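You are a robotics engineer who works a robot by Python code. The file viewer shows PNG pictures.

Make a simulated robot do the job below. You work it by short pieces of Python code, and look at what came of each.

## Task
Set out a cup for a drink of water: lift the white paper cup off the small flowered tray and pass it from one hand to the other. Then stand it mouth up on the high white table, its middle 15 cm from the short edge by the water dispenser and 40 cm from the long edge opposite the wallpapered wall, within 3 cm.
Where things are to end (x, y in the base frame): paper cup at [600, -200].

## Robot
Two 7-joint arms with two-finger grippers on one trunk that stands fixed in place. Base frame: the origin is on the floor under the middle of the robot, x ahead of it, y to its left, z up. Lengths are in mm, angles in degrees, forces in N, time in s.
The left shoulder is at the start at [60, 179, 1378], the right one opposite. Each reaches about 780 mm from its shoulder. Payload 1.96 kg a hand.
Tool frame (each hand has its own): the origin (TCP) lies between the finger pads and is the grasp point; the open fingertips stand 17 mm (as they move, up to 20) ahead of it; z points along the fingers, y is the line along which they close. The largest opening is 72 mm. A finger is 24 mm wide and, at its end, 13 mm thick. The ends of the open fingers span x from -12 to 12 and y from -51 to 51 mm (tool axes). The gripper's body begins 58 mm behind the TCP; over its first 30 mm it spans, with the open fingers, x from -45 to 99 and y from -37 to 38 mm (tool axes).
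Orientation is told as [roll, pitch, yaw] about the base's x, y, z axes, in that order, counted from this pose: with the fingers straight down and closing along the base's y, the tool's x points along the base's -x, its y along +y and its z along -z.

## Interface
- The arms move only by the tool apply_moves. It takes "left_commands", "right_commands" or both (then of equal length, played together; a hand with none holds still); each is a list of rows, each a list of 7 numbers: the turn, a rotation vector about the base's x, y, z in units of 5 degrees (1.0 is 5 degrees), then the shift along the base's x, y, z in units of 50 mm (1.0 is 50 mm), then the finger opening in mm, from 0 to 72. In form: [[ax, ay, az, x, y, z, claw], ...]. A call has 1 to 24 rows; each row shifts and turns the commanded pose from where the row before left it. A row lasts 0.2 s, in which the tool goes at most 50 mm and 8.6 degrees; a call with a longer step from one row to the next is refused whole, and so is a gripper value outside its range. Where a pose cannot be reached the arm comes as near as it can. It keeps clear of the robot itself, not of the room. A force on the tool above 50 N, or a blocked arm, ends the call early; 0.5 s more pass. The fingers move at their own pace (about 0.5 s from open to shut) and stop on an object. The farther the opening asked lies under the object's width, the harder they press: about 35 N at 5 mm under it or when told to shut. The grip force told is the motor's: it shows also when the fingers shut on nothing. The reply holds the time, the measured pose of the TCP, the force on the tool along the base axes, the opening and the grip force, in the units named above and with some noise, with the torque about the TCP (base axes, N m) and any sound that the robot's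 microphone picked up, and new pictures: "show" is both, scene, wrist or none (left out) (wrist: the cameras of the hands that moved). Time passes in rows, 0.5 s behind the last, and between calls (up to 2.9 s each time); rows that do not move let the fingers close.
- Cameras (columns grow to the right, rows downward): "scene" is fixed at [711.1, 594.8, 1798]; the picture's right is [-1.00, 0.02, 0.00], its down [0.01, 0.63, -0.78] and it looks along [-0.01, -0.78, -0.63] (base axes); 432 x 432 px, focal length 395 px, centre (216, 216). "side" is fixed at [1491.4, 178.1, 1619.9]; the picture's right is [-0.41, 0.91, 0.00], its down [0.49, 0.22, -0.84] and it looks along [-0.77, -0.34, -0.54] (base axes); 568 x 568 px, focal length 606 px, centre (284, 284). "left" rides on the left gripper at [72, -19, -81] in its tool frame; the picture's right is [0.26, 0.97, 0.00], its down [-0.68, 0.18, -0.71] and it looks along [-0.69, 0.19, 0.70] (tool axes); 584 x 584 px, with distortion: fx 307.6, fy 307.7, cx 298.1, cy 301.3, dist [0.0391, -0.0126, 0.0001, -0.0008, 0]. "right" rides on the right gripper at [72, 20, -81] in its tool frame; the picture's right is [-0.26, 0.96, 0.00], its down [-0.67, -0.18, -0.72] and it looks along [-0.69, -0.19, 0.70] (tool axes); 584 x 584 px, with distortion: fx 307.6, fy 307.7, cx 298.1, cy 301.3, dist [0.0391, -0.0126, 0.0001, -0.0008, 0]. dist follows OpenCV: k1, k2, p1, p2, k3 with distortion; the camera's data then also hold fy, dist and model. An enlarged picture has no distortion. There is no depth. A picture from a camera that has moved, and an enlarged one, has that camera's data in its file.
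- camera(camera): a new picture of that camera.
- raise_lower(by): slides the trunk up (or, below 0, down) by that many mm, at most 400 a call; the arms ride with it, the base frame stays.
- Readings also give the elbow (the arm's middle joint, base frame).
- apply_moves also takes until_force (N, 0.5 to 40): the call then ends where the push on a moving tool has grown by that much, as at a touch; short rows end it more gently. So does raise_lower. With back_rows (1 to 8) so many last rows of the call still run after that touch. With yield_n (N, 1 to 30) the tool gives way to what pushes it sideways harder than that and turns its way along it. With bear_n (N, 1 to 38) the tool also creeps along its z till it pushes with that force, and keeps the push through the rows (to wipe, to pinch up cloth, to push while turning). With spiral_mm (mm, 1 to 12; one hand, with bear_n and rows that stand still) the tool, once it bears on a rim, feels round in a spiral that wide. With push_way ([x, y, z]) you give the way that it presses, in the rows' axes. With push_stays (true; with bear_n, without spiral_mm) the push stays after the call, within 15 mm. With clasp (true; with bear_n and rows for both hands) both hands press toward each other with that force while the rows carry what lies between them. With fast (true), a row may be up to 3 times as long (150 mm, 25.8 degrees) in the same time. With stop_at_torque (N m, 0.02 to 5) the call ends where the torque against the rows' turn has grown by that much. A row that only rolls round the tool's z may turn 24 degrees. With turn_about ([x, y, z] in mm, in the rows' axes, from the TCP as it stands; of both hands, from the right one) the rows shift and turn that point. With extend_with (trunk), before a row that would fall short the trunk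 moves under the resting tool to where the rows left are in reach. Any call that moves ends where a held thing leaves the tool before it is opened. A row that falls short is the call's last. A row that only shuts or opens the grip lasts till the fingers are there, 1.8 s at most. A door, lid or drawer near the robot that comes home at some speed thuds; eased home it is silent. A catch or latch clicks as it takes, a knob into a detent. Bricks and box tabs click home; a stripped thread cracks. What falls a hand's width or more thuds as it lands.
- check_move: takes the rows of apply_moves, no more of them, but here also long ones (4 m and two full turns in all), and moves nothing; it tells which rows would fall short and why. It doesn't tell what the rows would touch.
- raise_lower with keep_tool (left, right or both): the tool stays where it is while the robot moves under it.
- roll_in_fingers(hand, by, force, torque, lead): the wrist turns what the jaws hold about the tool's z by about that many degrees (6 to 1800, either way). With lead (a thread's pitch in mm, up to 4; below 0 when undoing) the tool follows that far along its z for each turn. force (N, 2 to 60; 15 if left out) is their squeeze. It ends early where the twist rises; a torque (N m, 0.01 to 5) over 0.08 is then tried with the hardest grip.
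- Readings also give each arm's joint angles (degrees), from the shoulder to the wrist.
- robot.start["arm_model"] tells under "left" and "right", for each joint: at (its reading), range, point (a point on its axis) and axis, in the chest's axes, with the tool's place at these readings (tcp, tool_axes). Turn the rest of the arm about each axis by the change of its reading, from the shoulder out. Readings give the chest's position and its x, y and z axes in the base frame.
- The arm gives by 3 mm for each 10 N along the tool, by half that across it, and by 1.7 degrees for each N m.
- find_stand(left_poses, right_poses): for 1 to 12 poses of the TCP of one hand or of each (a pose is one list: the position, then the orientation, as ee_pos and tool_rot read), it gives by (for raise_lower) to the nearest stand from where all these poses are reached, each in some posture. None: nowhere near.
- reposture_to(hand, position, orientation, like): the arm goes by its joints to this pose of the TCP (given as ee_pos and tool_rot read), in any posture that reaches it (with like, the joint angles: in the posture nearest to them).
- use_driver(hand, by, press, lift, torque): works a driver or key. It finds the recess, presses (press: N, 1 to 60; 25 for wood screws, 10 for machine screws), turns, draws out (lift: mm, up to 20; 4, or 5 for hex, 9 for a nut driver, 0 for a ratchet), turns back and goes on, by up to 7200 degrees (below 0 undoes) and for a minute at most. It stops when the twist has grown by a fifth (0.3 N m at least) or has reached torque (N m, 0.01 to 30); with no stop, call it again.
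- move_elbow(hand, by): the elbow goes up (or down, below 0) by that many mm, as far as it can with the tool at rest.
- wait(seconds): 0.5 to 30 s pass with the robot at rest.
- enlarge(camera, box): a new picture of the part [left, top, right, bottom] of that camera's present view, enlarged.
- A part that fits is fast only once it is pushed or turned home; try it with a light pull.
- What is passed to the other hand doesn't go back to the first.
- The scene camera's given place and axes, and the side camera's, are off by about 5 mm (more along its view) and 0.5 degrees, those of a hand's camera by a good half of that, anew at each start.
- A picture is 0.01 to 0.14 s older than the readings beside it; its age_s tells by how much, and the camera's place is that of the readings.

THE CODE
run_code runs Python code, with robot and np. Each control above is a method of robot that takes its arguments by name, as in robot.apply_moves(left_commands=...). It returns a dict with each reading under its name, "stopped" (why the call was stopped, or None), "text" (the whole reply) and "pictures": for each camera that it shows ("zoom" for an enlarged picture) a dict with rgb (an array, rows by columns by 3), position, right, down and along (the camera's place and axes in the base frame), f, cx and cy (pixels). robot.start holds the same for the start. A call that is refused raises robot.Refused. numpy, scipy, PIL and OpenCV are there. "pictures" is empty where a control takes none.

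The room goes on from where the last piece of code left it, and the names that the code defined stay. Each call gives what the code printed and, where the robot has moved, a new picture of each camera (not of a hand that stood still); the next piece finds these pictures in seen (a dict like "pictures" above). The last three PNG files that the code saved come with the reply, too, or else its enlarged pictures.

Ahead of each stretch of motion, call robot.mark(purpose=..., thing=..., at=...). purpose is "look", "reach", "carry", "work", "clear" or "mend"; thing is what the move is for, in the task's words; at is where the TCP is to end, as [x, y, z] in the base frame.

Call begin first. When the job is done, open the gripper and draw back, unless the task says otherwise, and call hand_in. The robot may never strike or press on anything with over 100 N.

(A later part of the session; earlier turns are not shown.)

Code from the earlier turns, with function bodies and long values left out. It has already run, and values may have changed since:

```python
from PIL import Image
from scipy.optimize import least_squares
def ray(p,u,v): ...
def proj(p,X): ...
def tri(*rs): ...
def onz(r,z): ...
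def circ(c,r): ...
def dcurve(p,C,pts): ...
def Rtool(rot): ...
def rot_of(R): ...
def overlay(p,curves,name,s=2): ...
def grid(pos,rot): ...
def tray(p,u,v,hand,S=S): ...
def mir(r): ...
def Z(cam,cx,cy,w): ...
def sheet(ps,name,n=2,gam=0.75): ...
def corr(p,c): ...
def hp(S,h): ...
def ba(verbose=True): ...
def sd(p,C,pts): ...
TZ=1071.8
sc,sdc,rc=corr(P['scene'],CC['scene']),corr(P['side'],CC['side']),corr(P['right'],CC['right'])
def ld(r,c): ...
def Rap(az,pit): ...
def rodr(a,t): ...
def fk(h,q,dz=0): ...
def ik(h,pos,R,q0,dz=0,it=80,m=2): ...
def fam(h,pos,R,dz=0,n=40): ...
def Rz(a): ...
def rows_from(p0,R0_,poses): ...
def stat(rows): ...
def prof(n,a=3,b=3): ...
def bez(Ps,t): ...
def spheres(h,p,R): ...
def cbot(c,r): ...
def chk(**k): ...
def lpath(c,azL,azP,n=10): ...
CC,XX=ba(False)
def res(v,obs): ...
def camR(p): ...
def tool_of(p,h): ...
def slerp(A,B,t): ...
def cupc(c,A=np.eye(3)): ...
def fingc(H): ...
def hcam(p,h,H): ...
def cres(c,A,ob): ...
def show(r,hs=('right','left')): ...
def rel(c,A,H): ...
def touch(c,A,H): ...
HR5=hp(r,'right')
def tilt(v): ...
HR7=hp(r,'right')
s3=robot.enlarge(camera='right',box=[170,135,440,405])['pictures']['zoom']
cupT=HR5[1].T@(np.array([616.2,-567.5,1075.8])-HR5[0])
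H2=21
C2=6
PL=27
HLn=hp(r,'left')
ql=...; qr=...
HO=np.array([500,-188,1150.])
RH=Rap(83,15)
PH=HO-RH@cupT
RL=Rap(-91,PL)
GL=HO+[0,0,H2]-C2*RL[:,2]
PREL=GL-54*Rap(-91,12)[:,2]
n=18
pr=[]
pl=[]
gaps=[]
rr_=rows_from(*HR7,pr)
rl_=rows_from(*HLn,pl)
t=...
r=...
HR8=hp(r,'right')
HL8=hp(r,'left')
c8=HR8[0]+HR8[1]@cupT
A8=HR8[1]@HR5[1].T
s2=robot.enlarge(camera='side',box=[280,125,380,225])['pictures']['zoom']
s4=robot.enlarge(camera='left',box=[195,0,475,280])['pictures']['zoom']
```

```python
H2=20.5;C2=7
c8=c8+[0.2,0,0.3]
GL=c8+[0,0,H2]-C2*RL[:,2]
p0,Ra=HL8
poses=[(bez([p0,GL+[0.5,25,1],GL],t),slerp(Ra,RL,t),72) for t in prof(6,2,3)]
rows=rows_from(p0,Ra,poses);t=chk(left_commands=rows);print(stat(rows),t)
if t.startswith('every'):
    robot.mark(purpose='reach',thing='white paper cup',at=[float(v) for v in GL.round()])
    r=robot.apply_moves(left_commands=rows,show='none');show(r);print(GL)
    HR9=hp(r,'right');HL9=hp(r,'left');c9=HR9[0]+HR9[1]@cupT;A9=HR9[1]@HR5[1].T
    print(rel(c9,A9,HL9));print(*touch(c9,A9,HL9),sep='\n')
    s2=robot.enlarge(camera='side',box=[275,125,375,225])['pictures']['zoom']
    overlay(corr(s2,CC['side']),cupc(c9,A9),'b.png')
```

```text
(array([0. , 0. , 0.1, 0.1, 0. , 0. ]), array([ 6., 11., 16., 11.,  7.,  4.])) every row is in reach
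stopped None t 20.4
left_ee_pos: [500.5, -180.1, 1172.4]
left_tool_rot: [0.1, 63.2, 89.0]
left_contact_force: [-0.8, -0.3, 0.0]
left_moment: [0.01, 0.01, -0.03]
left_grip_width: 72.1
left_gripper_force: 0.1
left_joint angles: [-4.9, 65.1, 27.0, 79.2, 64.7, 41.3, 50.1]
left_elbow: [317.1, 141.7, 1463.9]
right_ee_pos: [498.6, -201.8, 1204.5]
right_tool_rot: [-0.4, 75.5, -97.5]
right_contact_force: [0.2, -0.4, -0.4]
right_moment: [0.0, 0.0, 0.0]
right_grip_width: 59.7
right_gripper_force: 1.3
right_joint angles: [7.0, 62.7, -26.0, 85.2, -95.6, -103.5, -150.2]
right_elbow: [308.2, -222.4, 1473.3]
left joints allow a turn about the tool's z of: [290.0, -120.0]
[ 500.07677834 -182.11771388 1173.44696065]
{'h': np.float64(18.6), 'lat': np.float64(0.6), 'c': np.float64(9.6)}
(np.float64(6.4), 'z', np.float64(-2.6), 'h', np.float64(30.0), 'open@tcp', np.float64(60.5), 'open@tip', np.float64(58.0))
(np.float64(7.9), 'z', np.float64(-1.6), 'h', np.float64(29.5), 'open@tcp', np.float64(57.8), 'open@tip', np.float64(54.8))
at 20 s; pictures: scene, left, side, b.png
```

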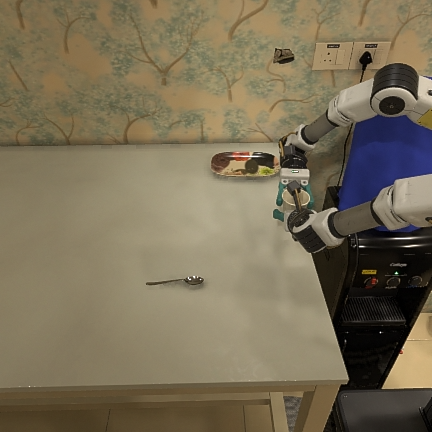

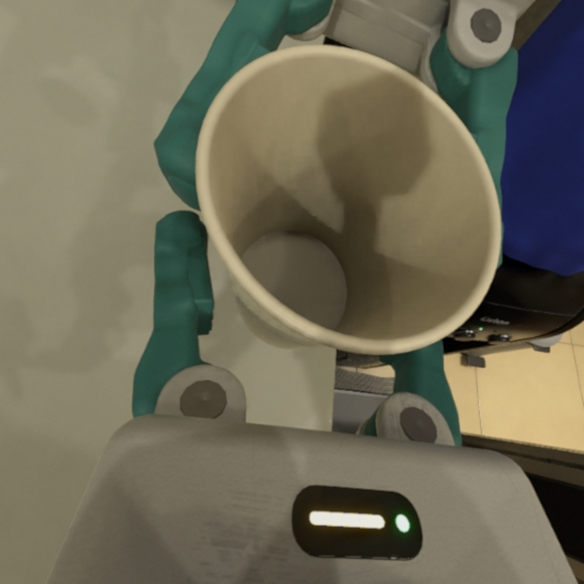

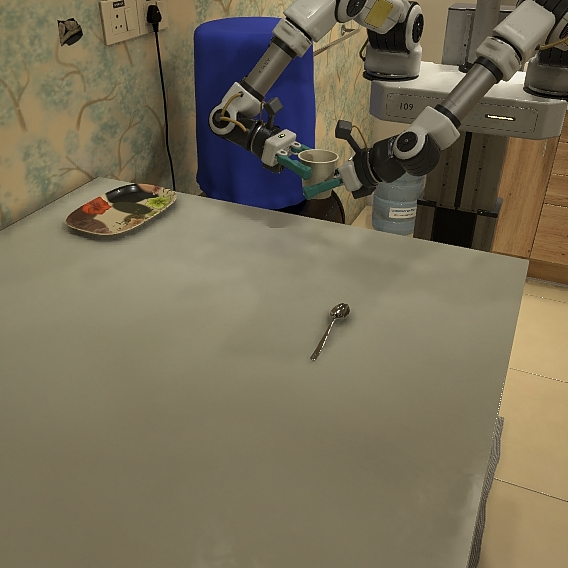

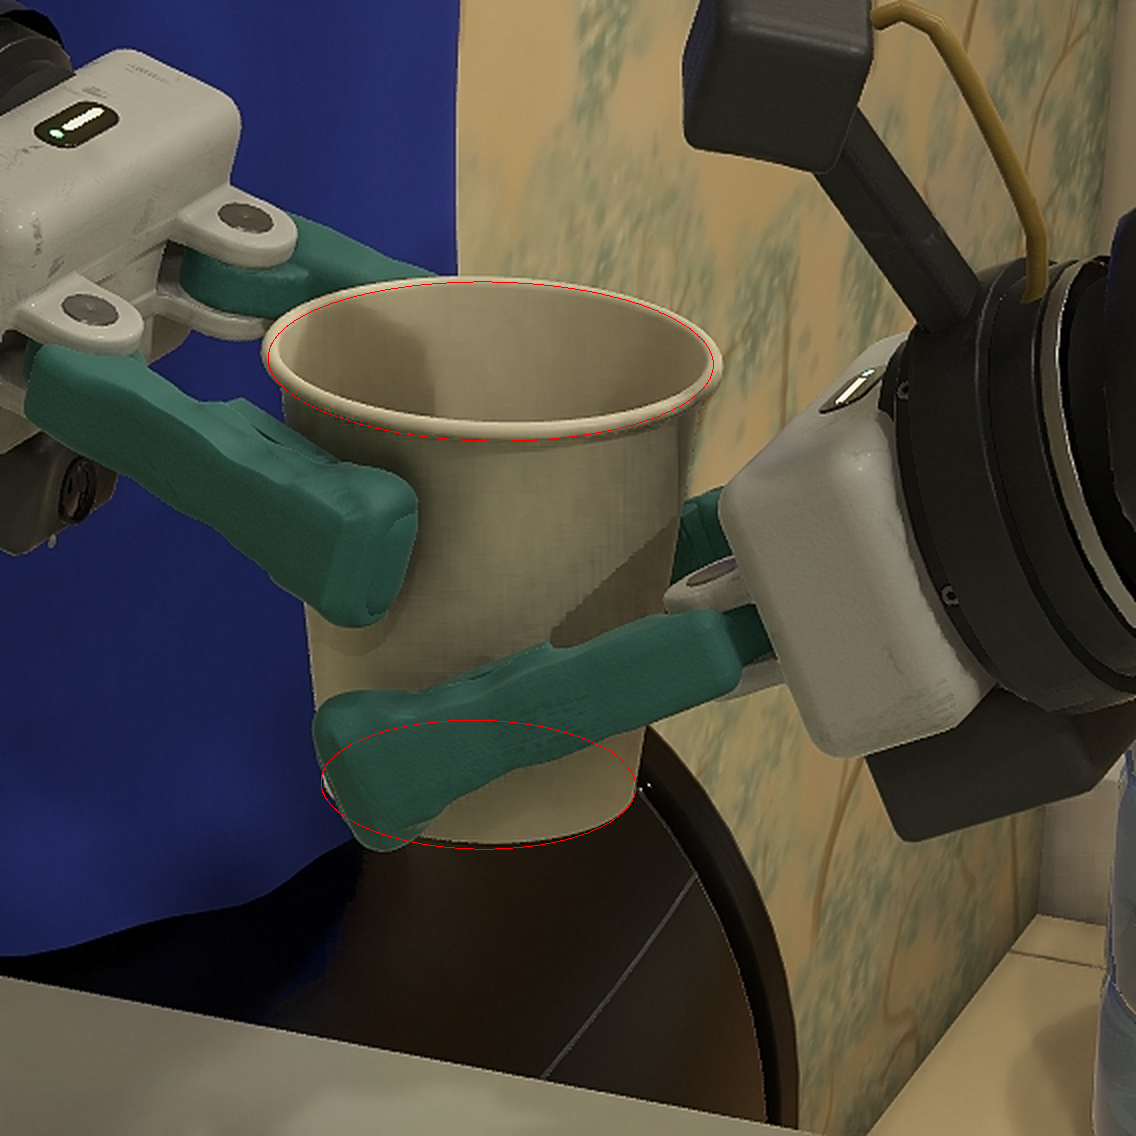

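```python
r=robot.apply_moves(left_commands=[[0,0,0,-0.5/50,-1.0/50,2.5/50,64],[0,0,0,0,0,0,58],[0,0,0,0,0,0,53.5],[0,0,0,0,0,0,53.5],[0,0,0,0,0,0,53.5]],show='none');show(r)
HR9=hp(r,'right');HL9=hp(r,'left');c9=HR9[0]+HR9[1]@cupT;A9=HR9[1]@HR5[1].T
print(rel(c9,A9,HL9));print(*touch(c9,A9,HL9),sep='\n')
s2=robot.enlarge(camera='side',box=[275,125,375,225])['pictures']['zoom']
overlay(corr(s2,CC['side']),cupc(c9,A9),'b.png')
old=s3;s3=robot.enlarge(camera='right',box=[170,135,440,405])['pictures']['zoom'];Image.fromarray(np.hstack([old['rgb'],s3['rgb']])).save('c.png')
```

```text
stopped stopped in row 5 (right hand): the held thing left the tool; the commanded pose is now the measured one t 21.7
left_ee_pos: [499.4, -181.3, 1175.1]
left_tool_rot: [0.4, 63.2, 89.3]
left_contact_force: [-0.7, 0.5, 0.5]
left_mean force: [-0.31, -0.08, -0.15]
left_moment: [0.02, 0.02, -0.02]
left_grip_width: 53.7
left_gripper_force: 1.7
left_joint angles: [-5.0, 64.6, 27.0, 79.4, 64.6, 41.3, 50.7]
left_elbow: [314.7, 139.0, 1464.7]
right_ee_pos: [497.8, -202.1, 1206.3]
right_tool_rot: [-0.4, 75.1, -97.5]
right_contact_force: [0.3, -0.3, 0.1]
right_mean force: [-0.24, -0.15, 0.09]
right_moment: [0.0, 0.02, 0.0]
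right_grip_width: 62.1
right_gripper_force: 0.0
right_joint angles: [6.8, 62.5, -26.2, 85.6, -95.8, -103.2, -150.2]
right_elbow: [312.3, -222.8, 1475.1]
left joints allow a turn about the tool's z of: [290.0, -120.0]
stopped in row 5 (right hand): the held thing left the tool; the commanded pose is now the measured one
{'h': np.float64(19.9), 'lat': np.float64(0.4), 'c': np.float64(8.9)}
(np.float64(6.3), 'z', np.float64(-3.6), 'h', np.float64(31.5), 'open@tcp', np.float64(60.7), 'open@tip', np.float64(58.3))
(np.float64(7.3), 'z', np.float64(-2.6), 'h', np.float64(30.9), 'open@tcp', np.float64(58.9), 'open@tip', np.float64(56.1))
at 22 s; pictures: scene, left, side, b.png, c.png
```

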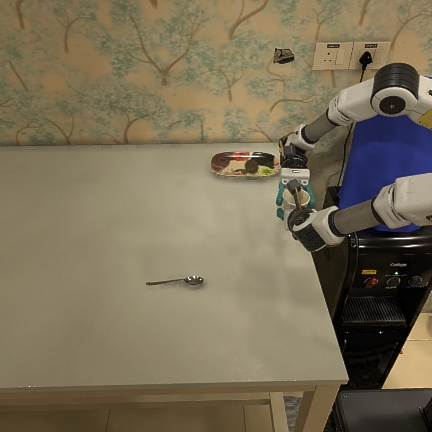

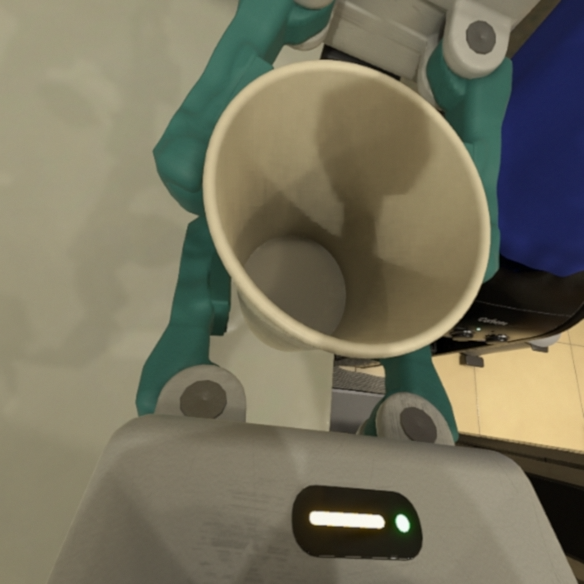

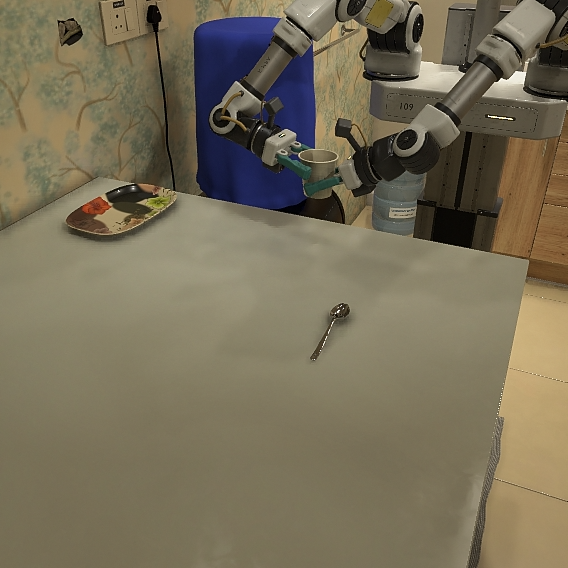

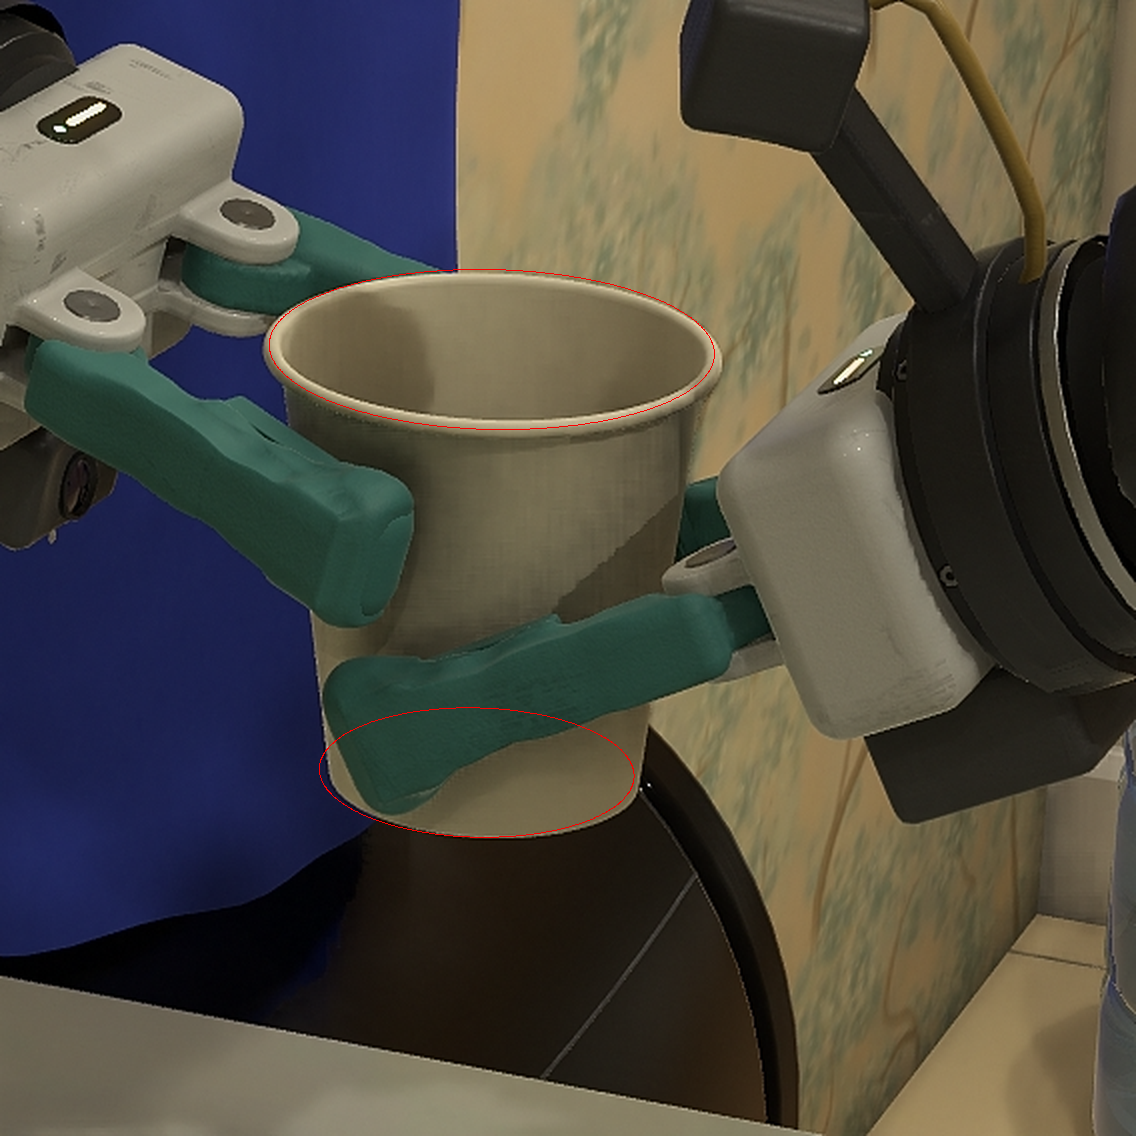

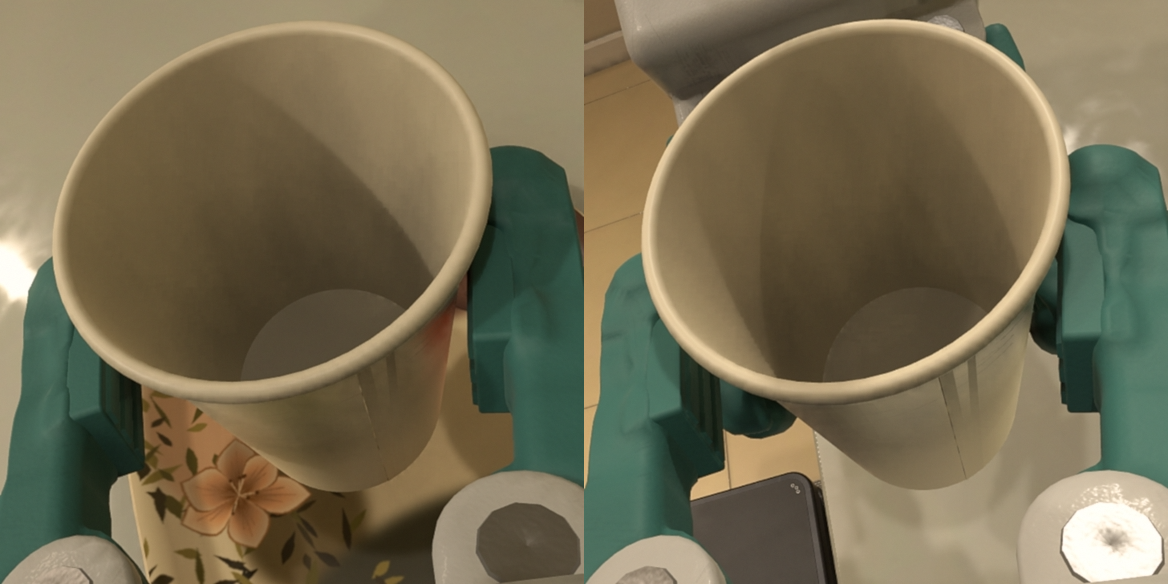

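```python
p0,Ra=HR9;PE=np.array([485,-305,1245.]);RE=Rap(62,15)
poses=[(p0,Ra,72)]+[(bez([p0,p0-55*Ra[:,2],PE],t),slerp(Ra,RE,max(0,(t-.2)/.8)),72) for t in prof(8,3,2)]
rows=rows_from(p0,Ra,poses);rows[0]=[0,0,0,0,0,0,72];t=chk(right_commands=rows);print(stat(rows),t,min(cbot(*s_) for s_ in spheres('right',PE,RE)))
if t.startswith('every'):
    robot.mark(purpose='clear',thing='white paper cup',at=[float(v) for v in PE])
    r=robot.apply_moves(right_commands=rows,show='none');show(r)
    HL10=hp(r,'left')
    s2=robot.enlarge(camera='side',box=[275,125,375,225])['pictures']['zoom'];overlay(s2,[],'b.png')
    q=proj(seen['right'],c9+[0,0,38])[0].round().astype(int)
    s3=robot.enlarge(camera='right',box=[int(q[0])-100,int(q[1])-100,int(q[0])+100,int(q[1])+100])['pictures']['zoom'];overlay(s3,[],'c.png')
```

```text
(array([0. , 0. , 0. , 1.9, 4.7, 4.7, 4.7, 3.2, 1.6]), array([ 0.,  5., 10., 15., 20., 20., 20., 14.,  7.])) every row is in reach 99.36503811018082
stopped None t 23.9
left_ee_pos: [499.4, -181.4, 1175.0]
left_tool_rot: [0.4, 63.2, 89.3]
left_contact_force: [-0.3, -0.9, -0.2]
left_moment: [-0.02, -0.02, -0.06]
left_grip_width: 53.7
left_gripper_force: 1.8
left_joint angles: [-5.0, 64.6, 26.9, 79.4, 64.6, 41.4, 50.8]
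left_elbow: [314.7, 139.0, 1464.7]
right_ee_pos: [484.9, -305.0, 1245.0]
right_tool_rot: [-0.5, 74.8, -118.6]
right_contact_force: [0.4, 0.9, -0.9]
right_moment: [0.02, -0.03, -0.03]
right_grip_width: 72.1
right_gripper_force: 0.0
right_joint angles: [18.7, 53.8, -27.6, 93.9, -92.3, -99.9, -147.1]
right_elbow: [278.2, -268.8, 1511.4]
right joints allow a turn about the tool's z of: [310.0, -20.0]
at 24 s; pictures: scene, right, side, b.png, c.png
```

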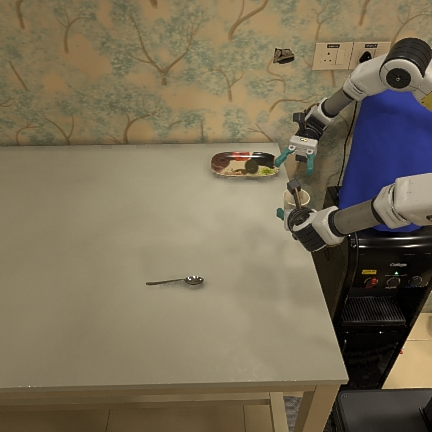

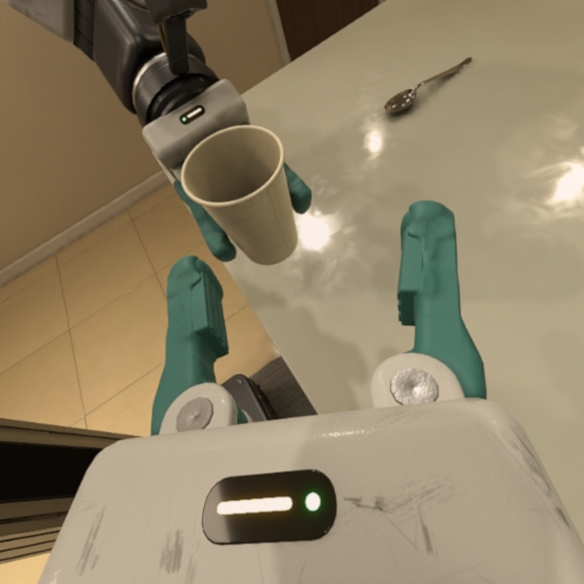

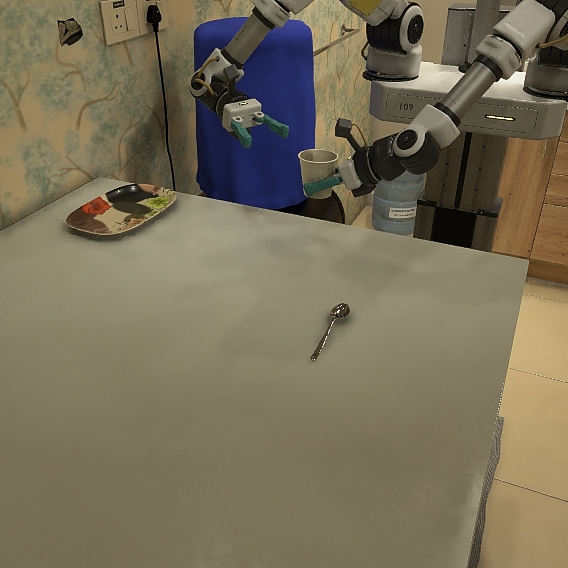

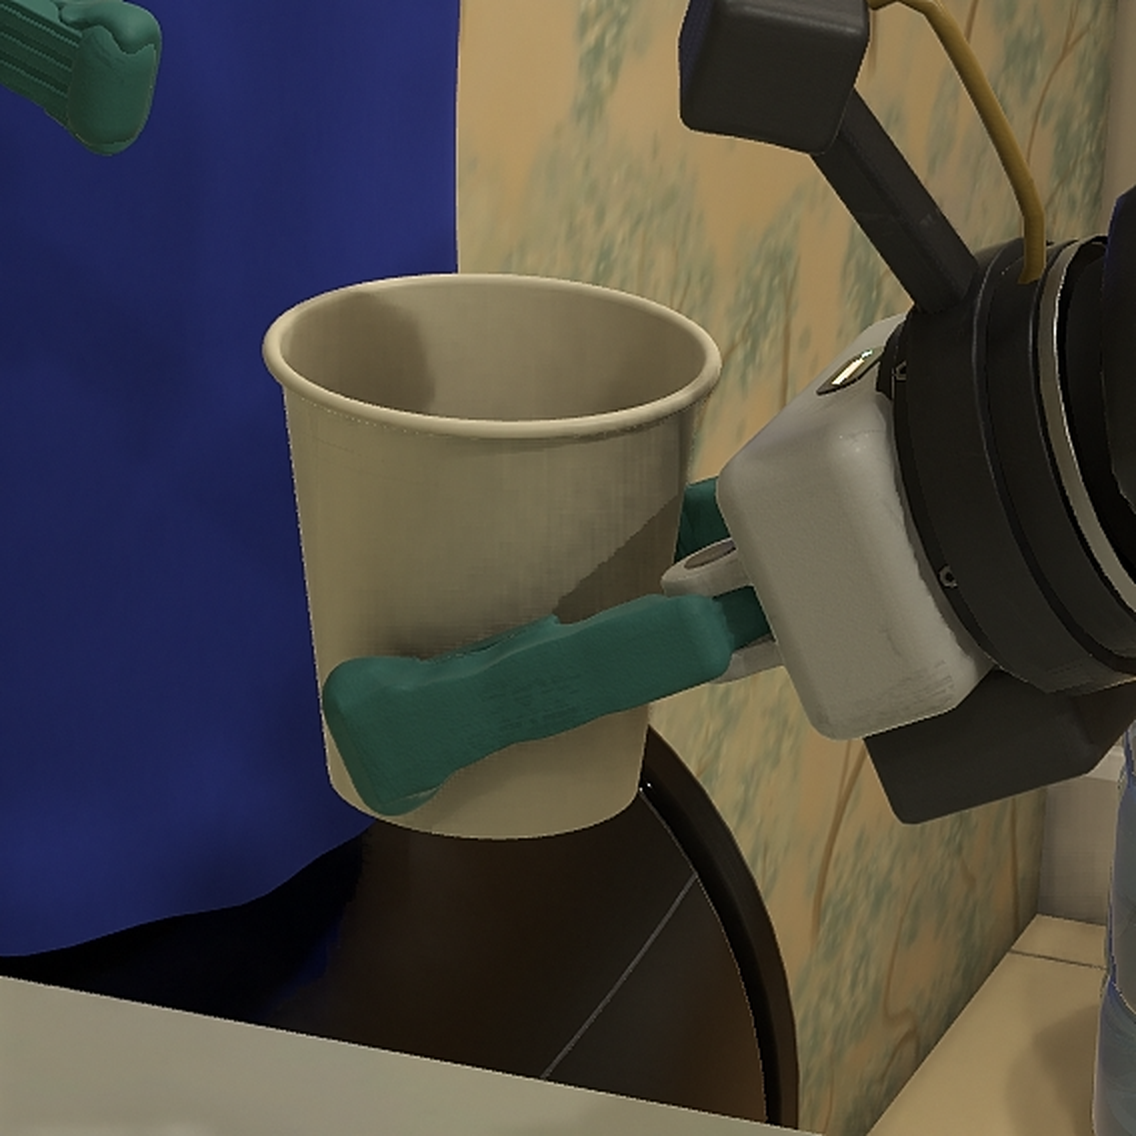

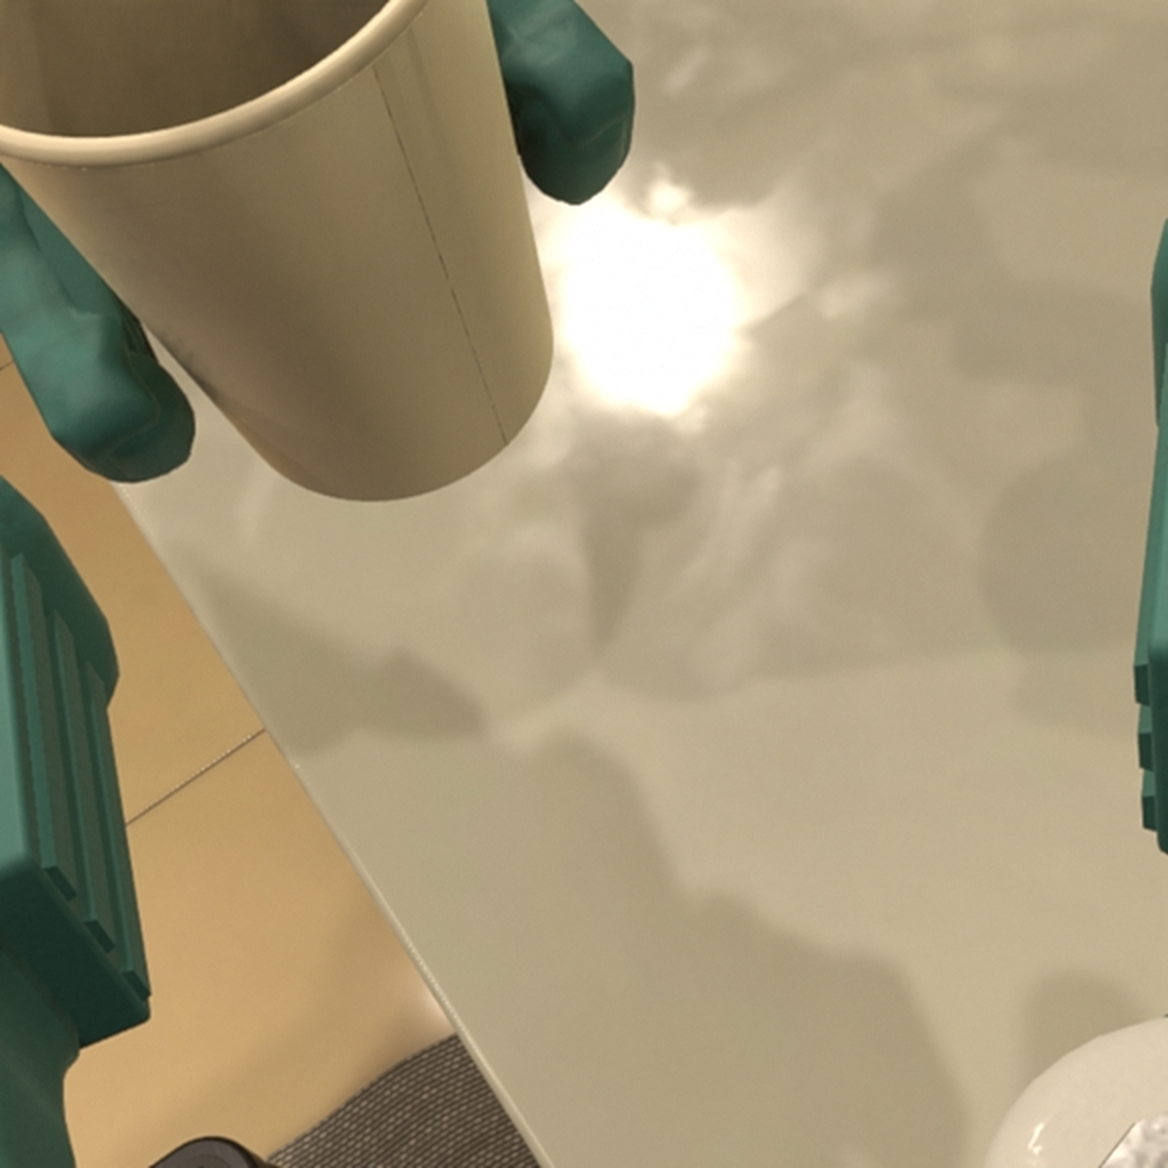

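```python
HR10=hp(r,'right');s3b=s3
s3=robot.enlarge(camera='right',box=[165,115,325,275])['pictures']['zoom'];overlay(s3,[],'c.png')
```

```text
at 24 s; pictures: c.png
```

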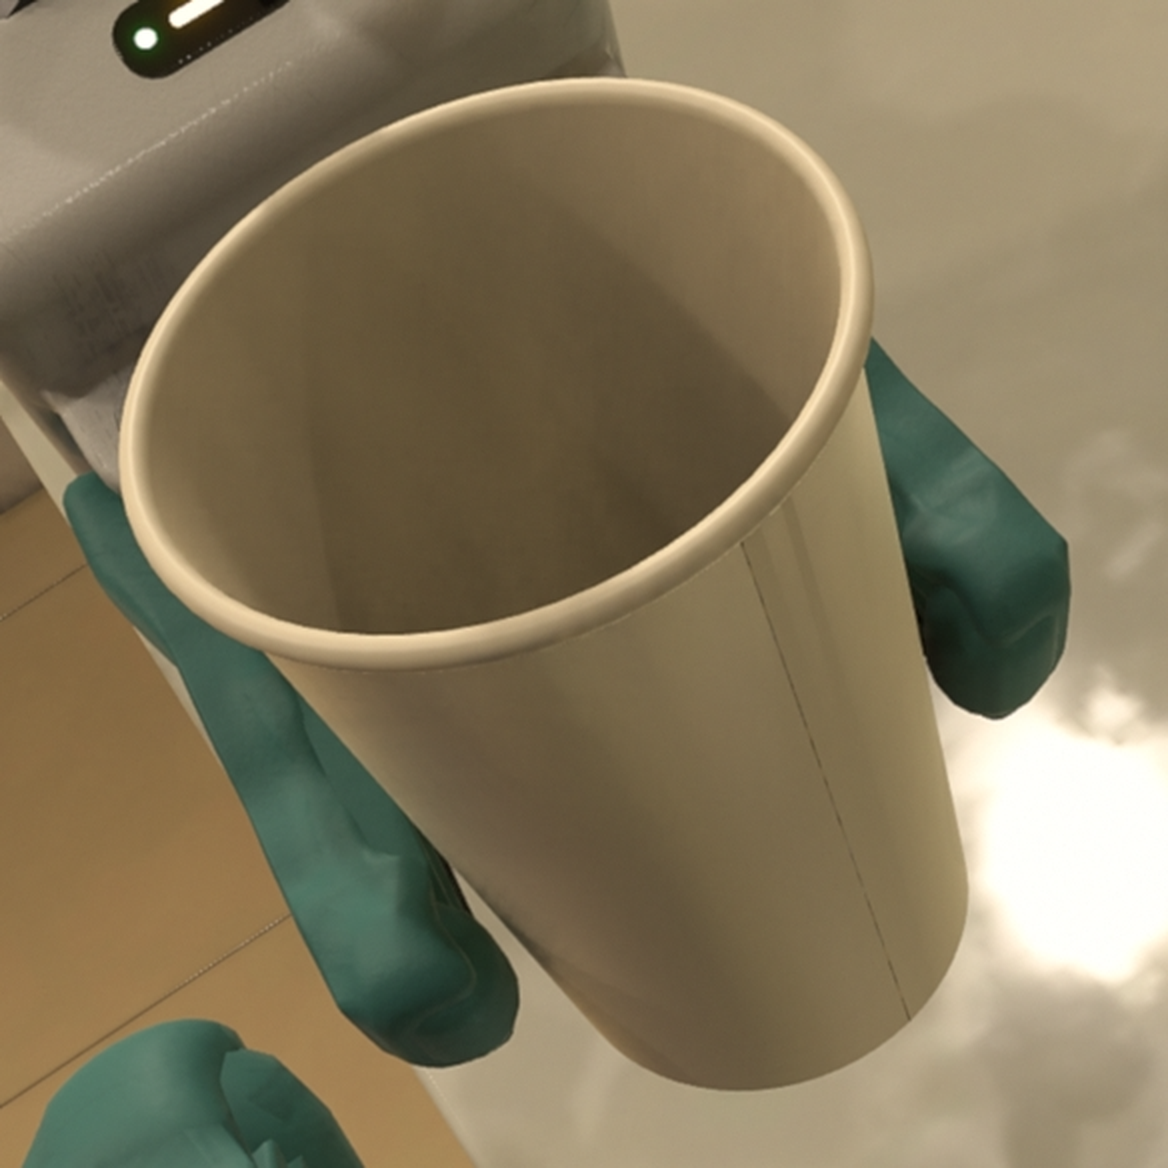

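```python
def cupo(c,A,kx,ky,az=0):
    M=Rz(az)@np.diag([kx,ky,1])@Rz(-az);return [circ([0,0,0],26)@M@A.T+c,circ([0,0,73.3],35.5)@M@A.T+c]
def ores(v,ob,az=-5):
    B,Tt=cupo(v[:3],tilt(v[3:5]),v[5],v[6],az)
    return np.concatenate([np.r_[sd(p,Tt,np.array(a)/2)-1.5,sd(p,B,np.array(b)/2)] for p,a,b in ob])
ob=[(hcam(s3,'right',HR10),[(119,460),(874,290),(600,77),(390,671),(300,175),(780,122),(700,560),(200,618),(820,442),(180,290)],[(740,1090),(650,1072),(830,1070),(910,1018),(968,895)]),
(corr(s2,CC['side']),[(262,350),(722,362),(470,273),(520,437),(350,414),(650,420),(620,290),(350,285)],[(500,839),(430,832),(580,828),(638,790),(331,780)])]
s=least_squares(ores,[*c9,0,0,.9,1],args=(ob,));print(s.x.round(2),s.fun.round(1))
c10,A10=s.x[:3],tilt(s.x[3:5]);print(rel(c10,A10,HL10))
cupL=HL10[1].T@(c10-HL10[0]);axL=HL10[1].T@A10[:,2];print(cupL,axL)
TG=np.array([600,-199.5,TZ])
for dy in(20,26):
    RP=Rz(dy)@A10.T@HL10[1];PP=TG-RP@cupL;print(PP,rot_of(RP),ik('left',PP,RP,r['left_joint angles']))
    print('low',[(PP+RP@np.array(v))[2]-TZ for v in((-12,35,17),(-12,-35,17),(-45,15,-58),(-45,-15,-58))])
    print(chk(left_commands=rows_from(*HL10,[(PP+[0,0,10],RP,53.5),(PP,RP,53.5),(PP-90*RP[:,2],RP,72)])))
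```

```text
[ 497.86 -188.39 1150.14    0.51    0.59    0.89    1.  ] [ 0.1  0.2 -0.3 -0.3  0.  -0.2 -0.5 -0.1 -0.1  0.1  0.1  0.2 -0.1  0.  -0.1  0.6  0.1 -0.3 -0.3 -0.2 -0.4  0.  -0.1  0.4  0.3  0.1  0.1  0.1]
{'h': np.float64(21.2), 'lat': np.float64(1.2), 'c': np.float64(8.1)}
[-19.02719687   1.33726459  17.47058206] [ 0.89643171 -0.00726008 -0.44312242]
[ 598.74733815 -192.28593217 1096.6078979 ] [ -0.93864578  63.69292475 108.10253658] (array([-13.10613033,  88.19370003,  24.52028543,  45.95209308,  70.73869836,  31.93922153,  56.91093701]), np.float64(5.166376730684765e-05))
low [np.float64(6.263533263599584), np.float64(6.771739182818237), np.float64(10.060670083425748), np.float64(10.27847262023397)]
every row is in reach
[ 598.00012493 -192.4563904  1096.6078979 ] [ -0.93864578  63.69292475 114.10253658] (array([-9.79529598, 86.50740744, 31.06730763, 53.58775379, 78.97983509, 23.08311471, 45.50736947]), np.float64(0.0009090776447698132))
low [np.float64(6.263533263599584), np.float64(6.771739182818237), np.float64(10.060670083425748), np.float64(10.278472620233742)]
every row is in reach
at 24 s; pictures: scene, side
```

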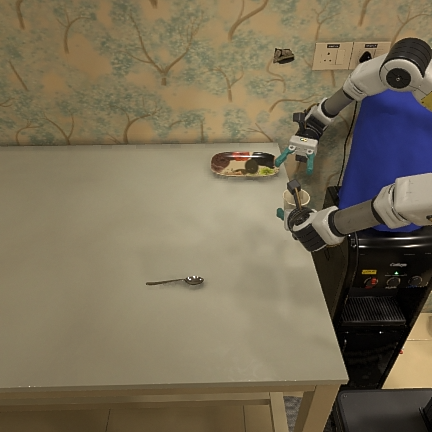

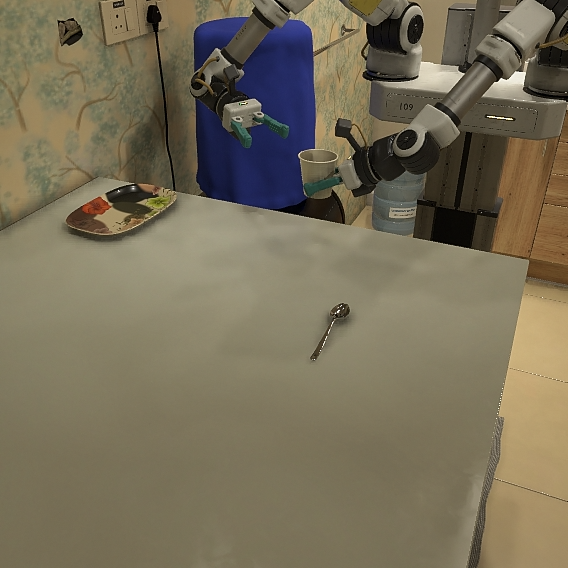

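```python
RP=Rz(22)@slerp(np.eye(3),A10.T,.7)@HL10[1];PP=TG-RP@cupL
p0,Ra=HL10;PU=PP+[0,0,7]
poses=[(bez([p0,PU+[-15,0,50],PU],t),slerp(Ra,RP,1-(1-t)**1.5),53.5) for t in prof(9,3,3)]
rows=rows_from(p0,Ra,poses);t=chk(left_commands=rows);print(stat(rows),t)
l0=robot.camera(camera='left')['pictures']['left']
if t.startswith('every'):
    robot.mark(purpose='carry',thing='white paper cup',at=[float(v) for v in PP.round()])
    r=robot.apply_moves(left_commands=rows,show='none');show(r,['left']);print(PU)
    HL11=hp(r,'left');c11=HL11[0]+HL11[1]@cupL;print(c11)
    q=proj(sdc,c11+[0,0,30])[0].round().astype(int)
    s2=Z('side',int(q[0])+10,int(q[1]),100);overlay(corr(s2,CC['side']),cupo(c11,np.eye(3),.89,1,17),'b.png')
```

```text
(array([1.4, 2.6, 3.7, 4.5, 3.9, 3.2, 1.8, 0.8, 0.2]), array([ 7., 14., 19., 23., 20., 19., 13.,  9.,  4.])) every row is in reach
stopped None t 26.1
left_ee_pos: [599.0, -192.5, 1103.6]
left_tool_rot: [-0.7, 63.2, 110.1]
left_contact_force: [-0.4, 0.5, 0.1]
left_moment: [0.01, 0.02, -0.04]
left_grip_width: 53.9
left_gripper_force: 1.9
left_joint angles: [-10.7, 85.0, 27.6, 52.0, 72.3, 28.1, 53.5]
left_elbow: [323.9, 113.1, 1370.4]
left joints allow a turn about the tool's z of: [290.0, -120.0]
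[ 598.59170623 -192.36646687 1103.62283522]
[ 600.36011892 -199.4865817  1078.73272256]
at 26 s; pictures: scene, left, side, b.png
```

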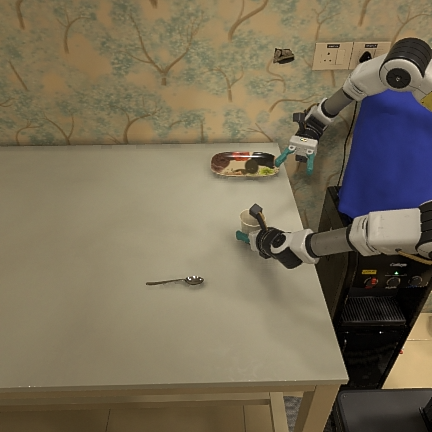

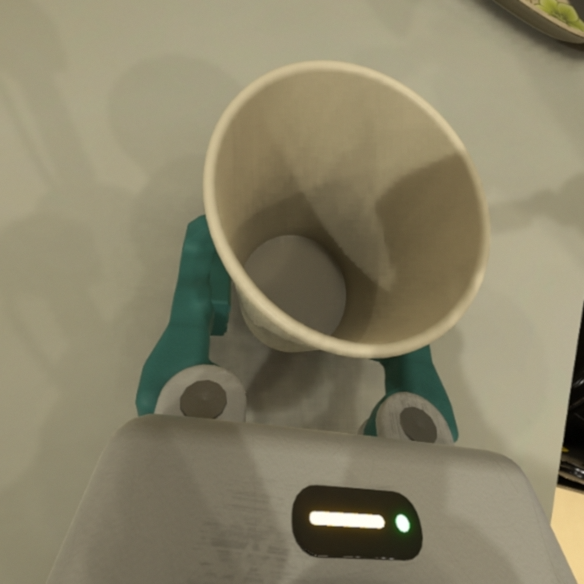

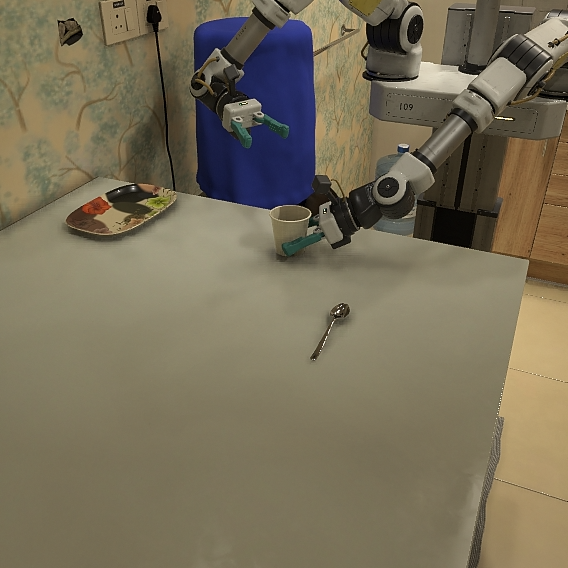

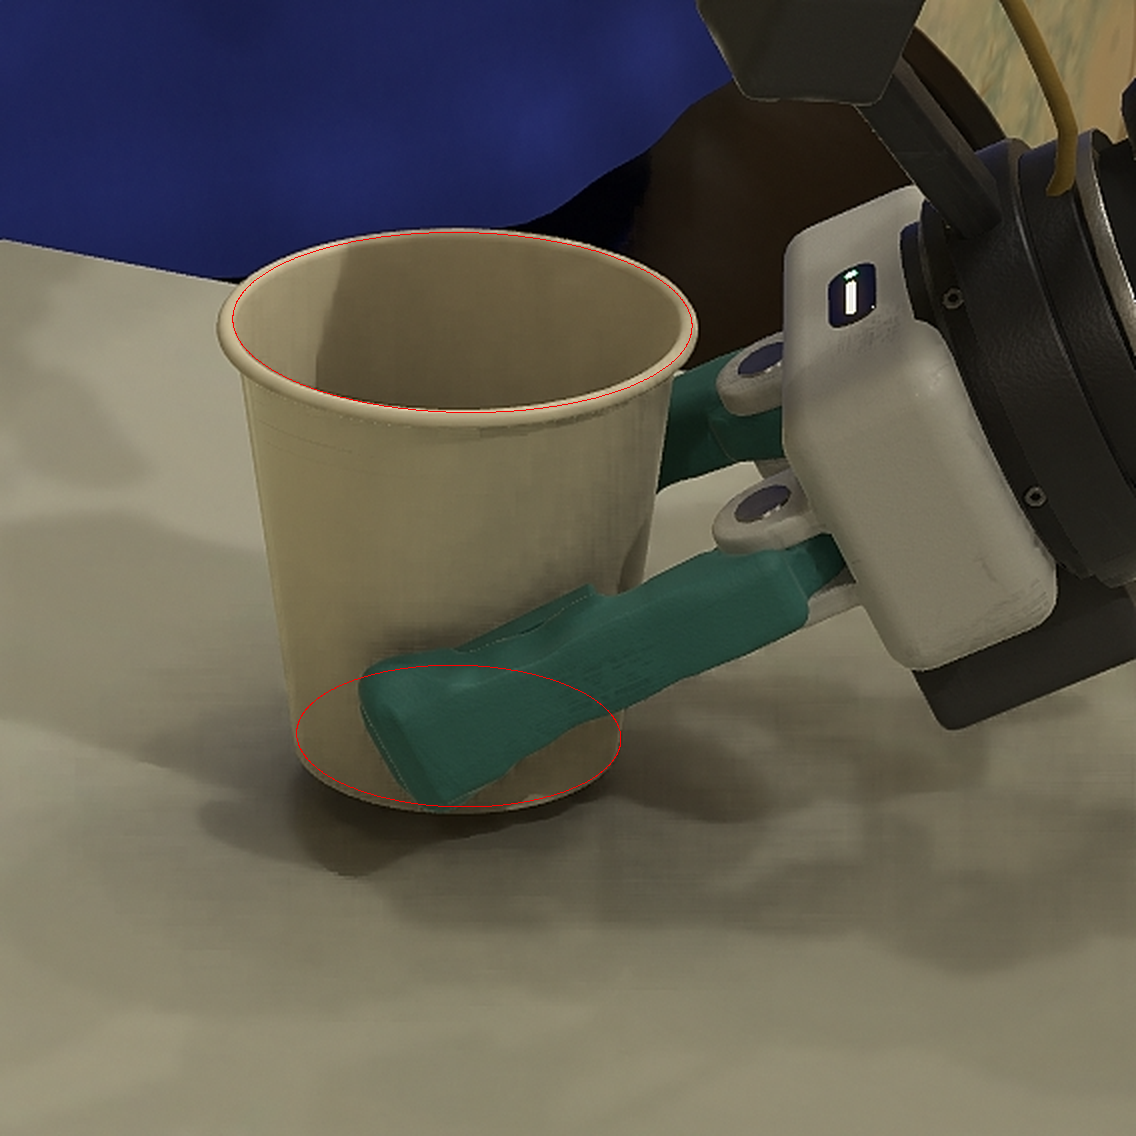

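```python
l0=seen['left']
r=robot.apply_moves(left_commands=[[0,0,0,0,0,-d/50,53.5] for d in(2,2,1.5,1.2,1,.8)],until_force=1.8,show='none');show(r,['left'])
HL12=hp(r,'left');c12=HL12[0]+HL12[1]@cupL;print(c12)
s2=Z('side',int(q[0])+10,int(q[1]),100);overlay(s2,[],'b.png')
```

```text
stopped None t 27.7
left_ee_pos: [597.8, -192.5, 1096.6]
left_tool_rot: [-0.7, 63.2, 110.1]
left_contact_force: [-0.7, 0.0, 1.4]
left_moment: [-0.03, -0.01, 0.01]
left_grip_width: 53.5
left_gripper_force: 1.4
left_joint angles: [-11.0, 86.4, 27.7, 50.8, 72.3, 28.2, 53.1]
left_elbow: [325.7, 110.5, 1365.3]
left joints allow a turn about the tool's z of: [290.0, -120.0]
[ 599.16011892 -199.4865817  1071.73272256]
at 28 s; pictures: scene, left, side, b.png
```

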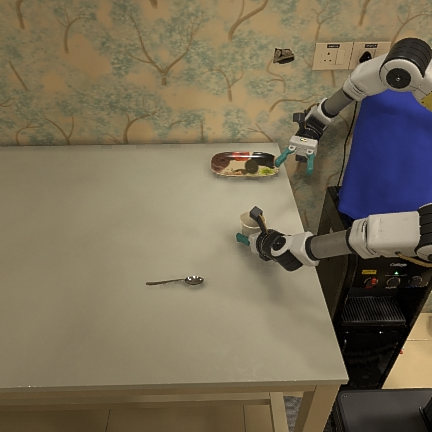

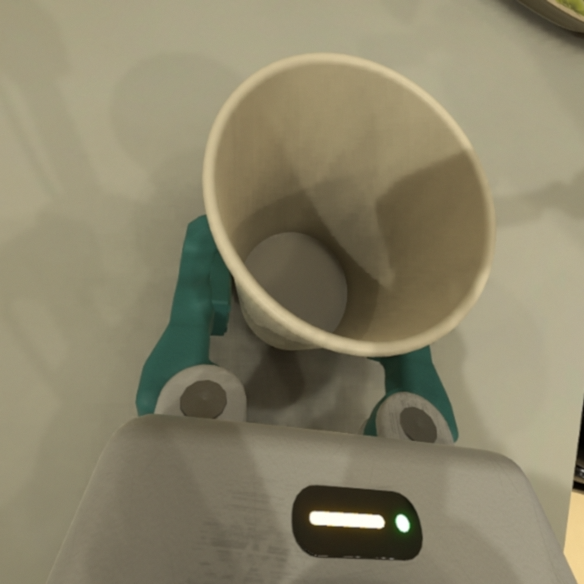

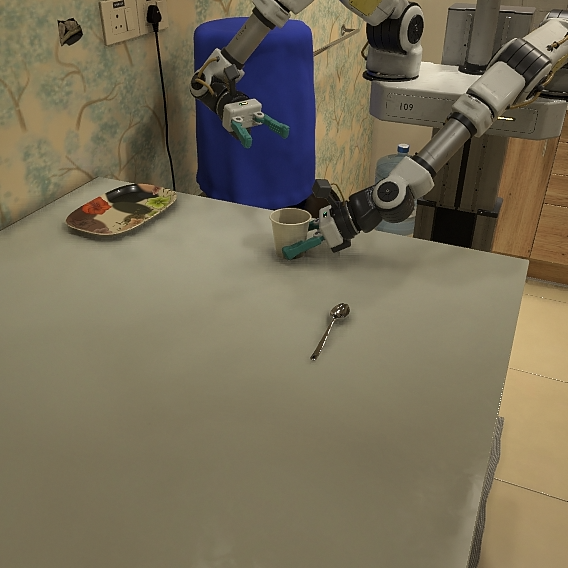

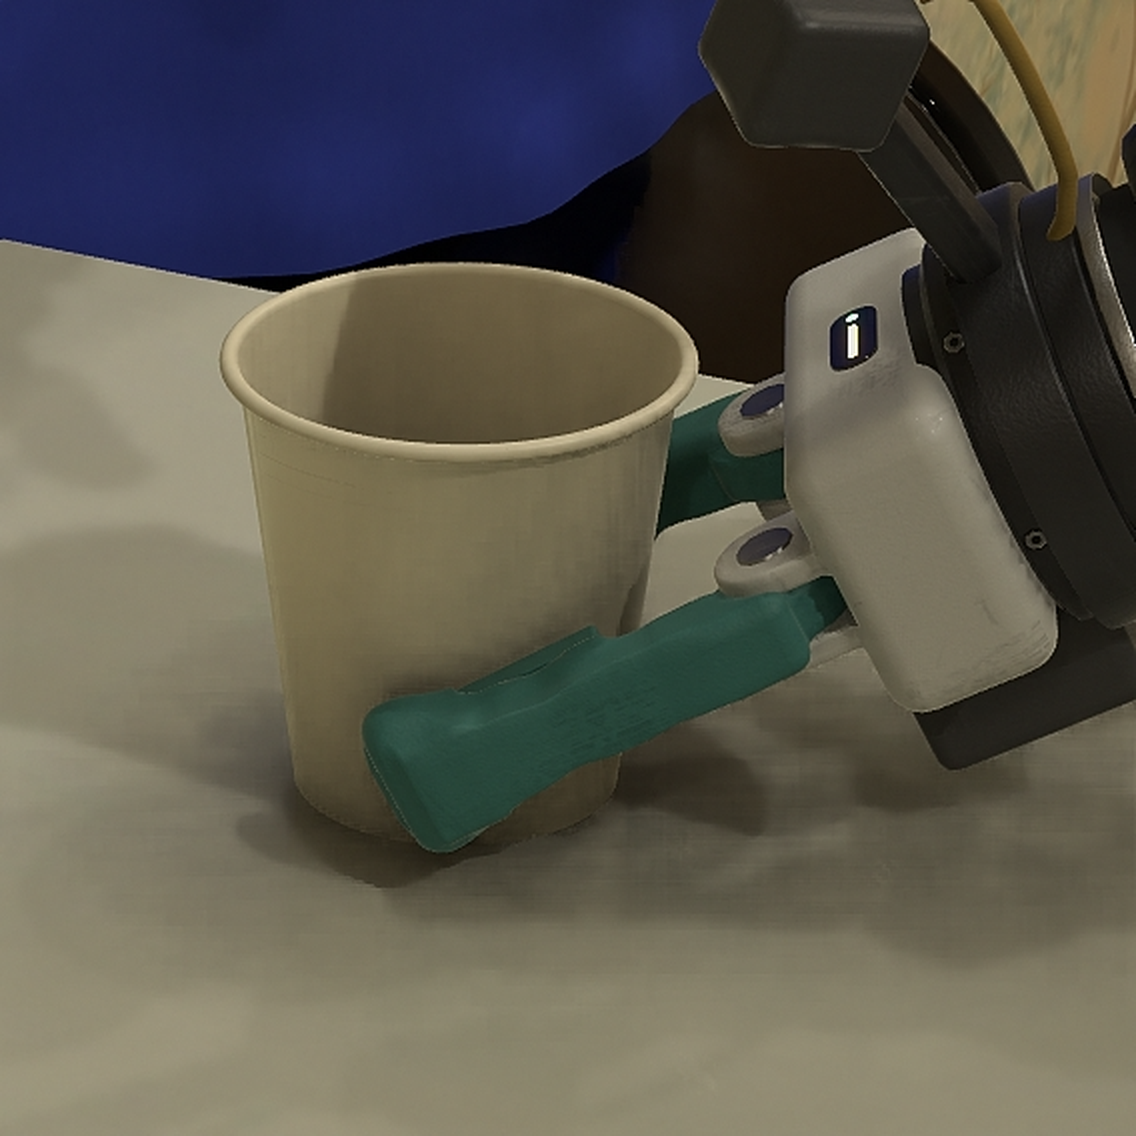

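```python
p0,Ra=HL12;PE=p0-115*Ra[:,2]+[0,0,35]
poses=[(bez([p0,p0-70*Rap(-70,20)[:,2],PE],t),Ra,72) for t in prof(8,3,2)]
rows=[[0,0,0,0,0,0,62],[0,0,0,0,0,0,72]]+rows_from(p0,Ra,poses);t=chk(left_commands=rows);print(stat(rows),t)
if t.startswith('every'):
    robot.mark(purpose='clear',thing='white paper cup',at=[float(v) for v in PE.round()])
    r=robot.apply_moves(left_commands=rows,show='none');show(r)
    s2=Z('side',int(q[0])+10,int(q[1]),100);overlay(corr(s2,CC['side']),cupc(np.array([600,-200,TZ])),'b.png')
    s1=Z('scene',252,228,72);overlay(corr(s1,CC['scene']),cupc(np.array([600,-200,TZ])),'a.png')
```

```text
(array([0., 0., 0., 0., 0., 0., 0., 0., 0., 0.]), array([ 0.,  0.,  6., 13., 19., 24., 25., 25., 17.,  9.])) every row is in reach
stopped None t 30.6
left_ee_pos: [562.6, -95.4, 1181.8]
left_tool_rot: [-0.5, 63.2, 110.3]
left_contact_force: [-0.1, -0.8, -0.2]
left_moment: [-0.05, 0.01, 0.0]
left_grip_width: 72.1
left_gripper_force: 0.1
left_joint angles: [10.7, 62.7, 34.5, 88.3, 78.9, 27.7, 39.0]
left_elbow: [310.7, 204.6, 1477.4]
right_ee_pos: [485.1, -304.5, 1244.9]
right_tool_rot: [-0.4, 74.8, -118.5]
right_contact_force: [0.4, 0.8, 0.2]
right_moment: [-0.03, -0.02, -0.05]
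right_grip_width: 72.1
right_gripper_force: 0.1
right_joint angles: [18.8, 54.1, -27.5, 93.8, -92.2, -99.9, -147.2]
right_elbow: [276.8, -271.2, 1513.4]
left joints allow a turn about the tool's z of: [310.0, -130.0]
at 31 s; pictures: scene, left, side, b.png, a.png
```

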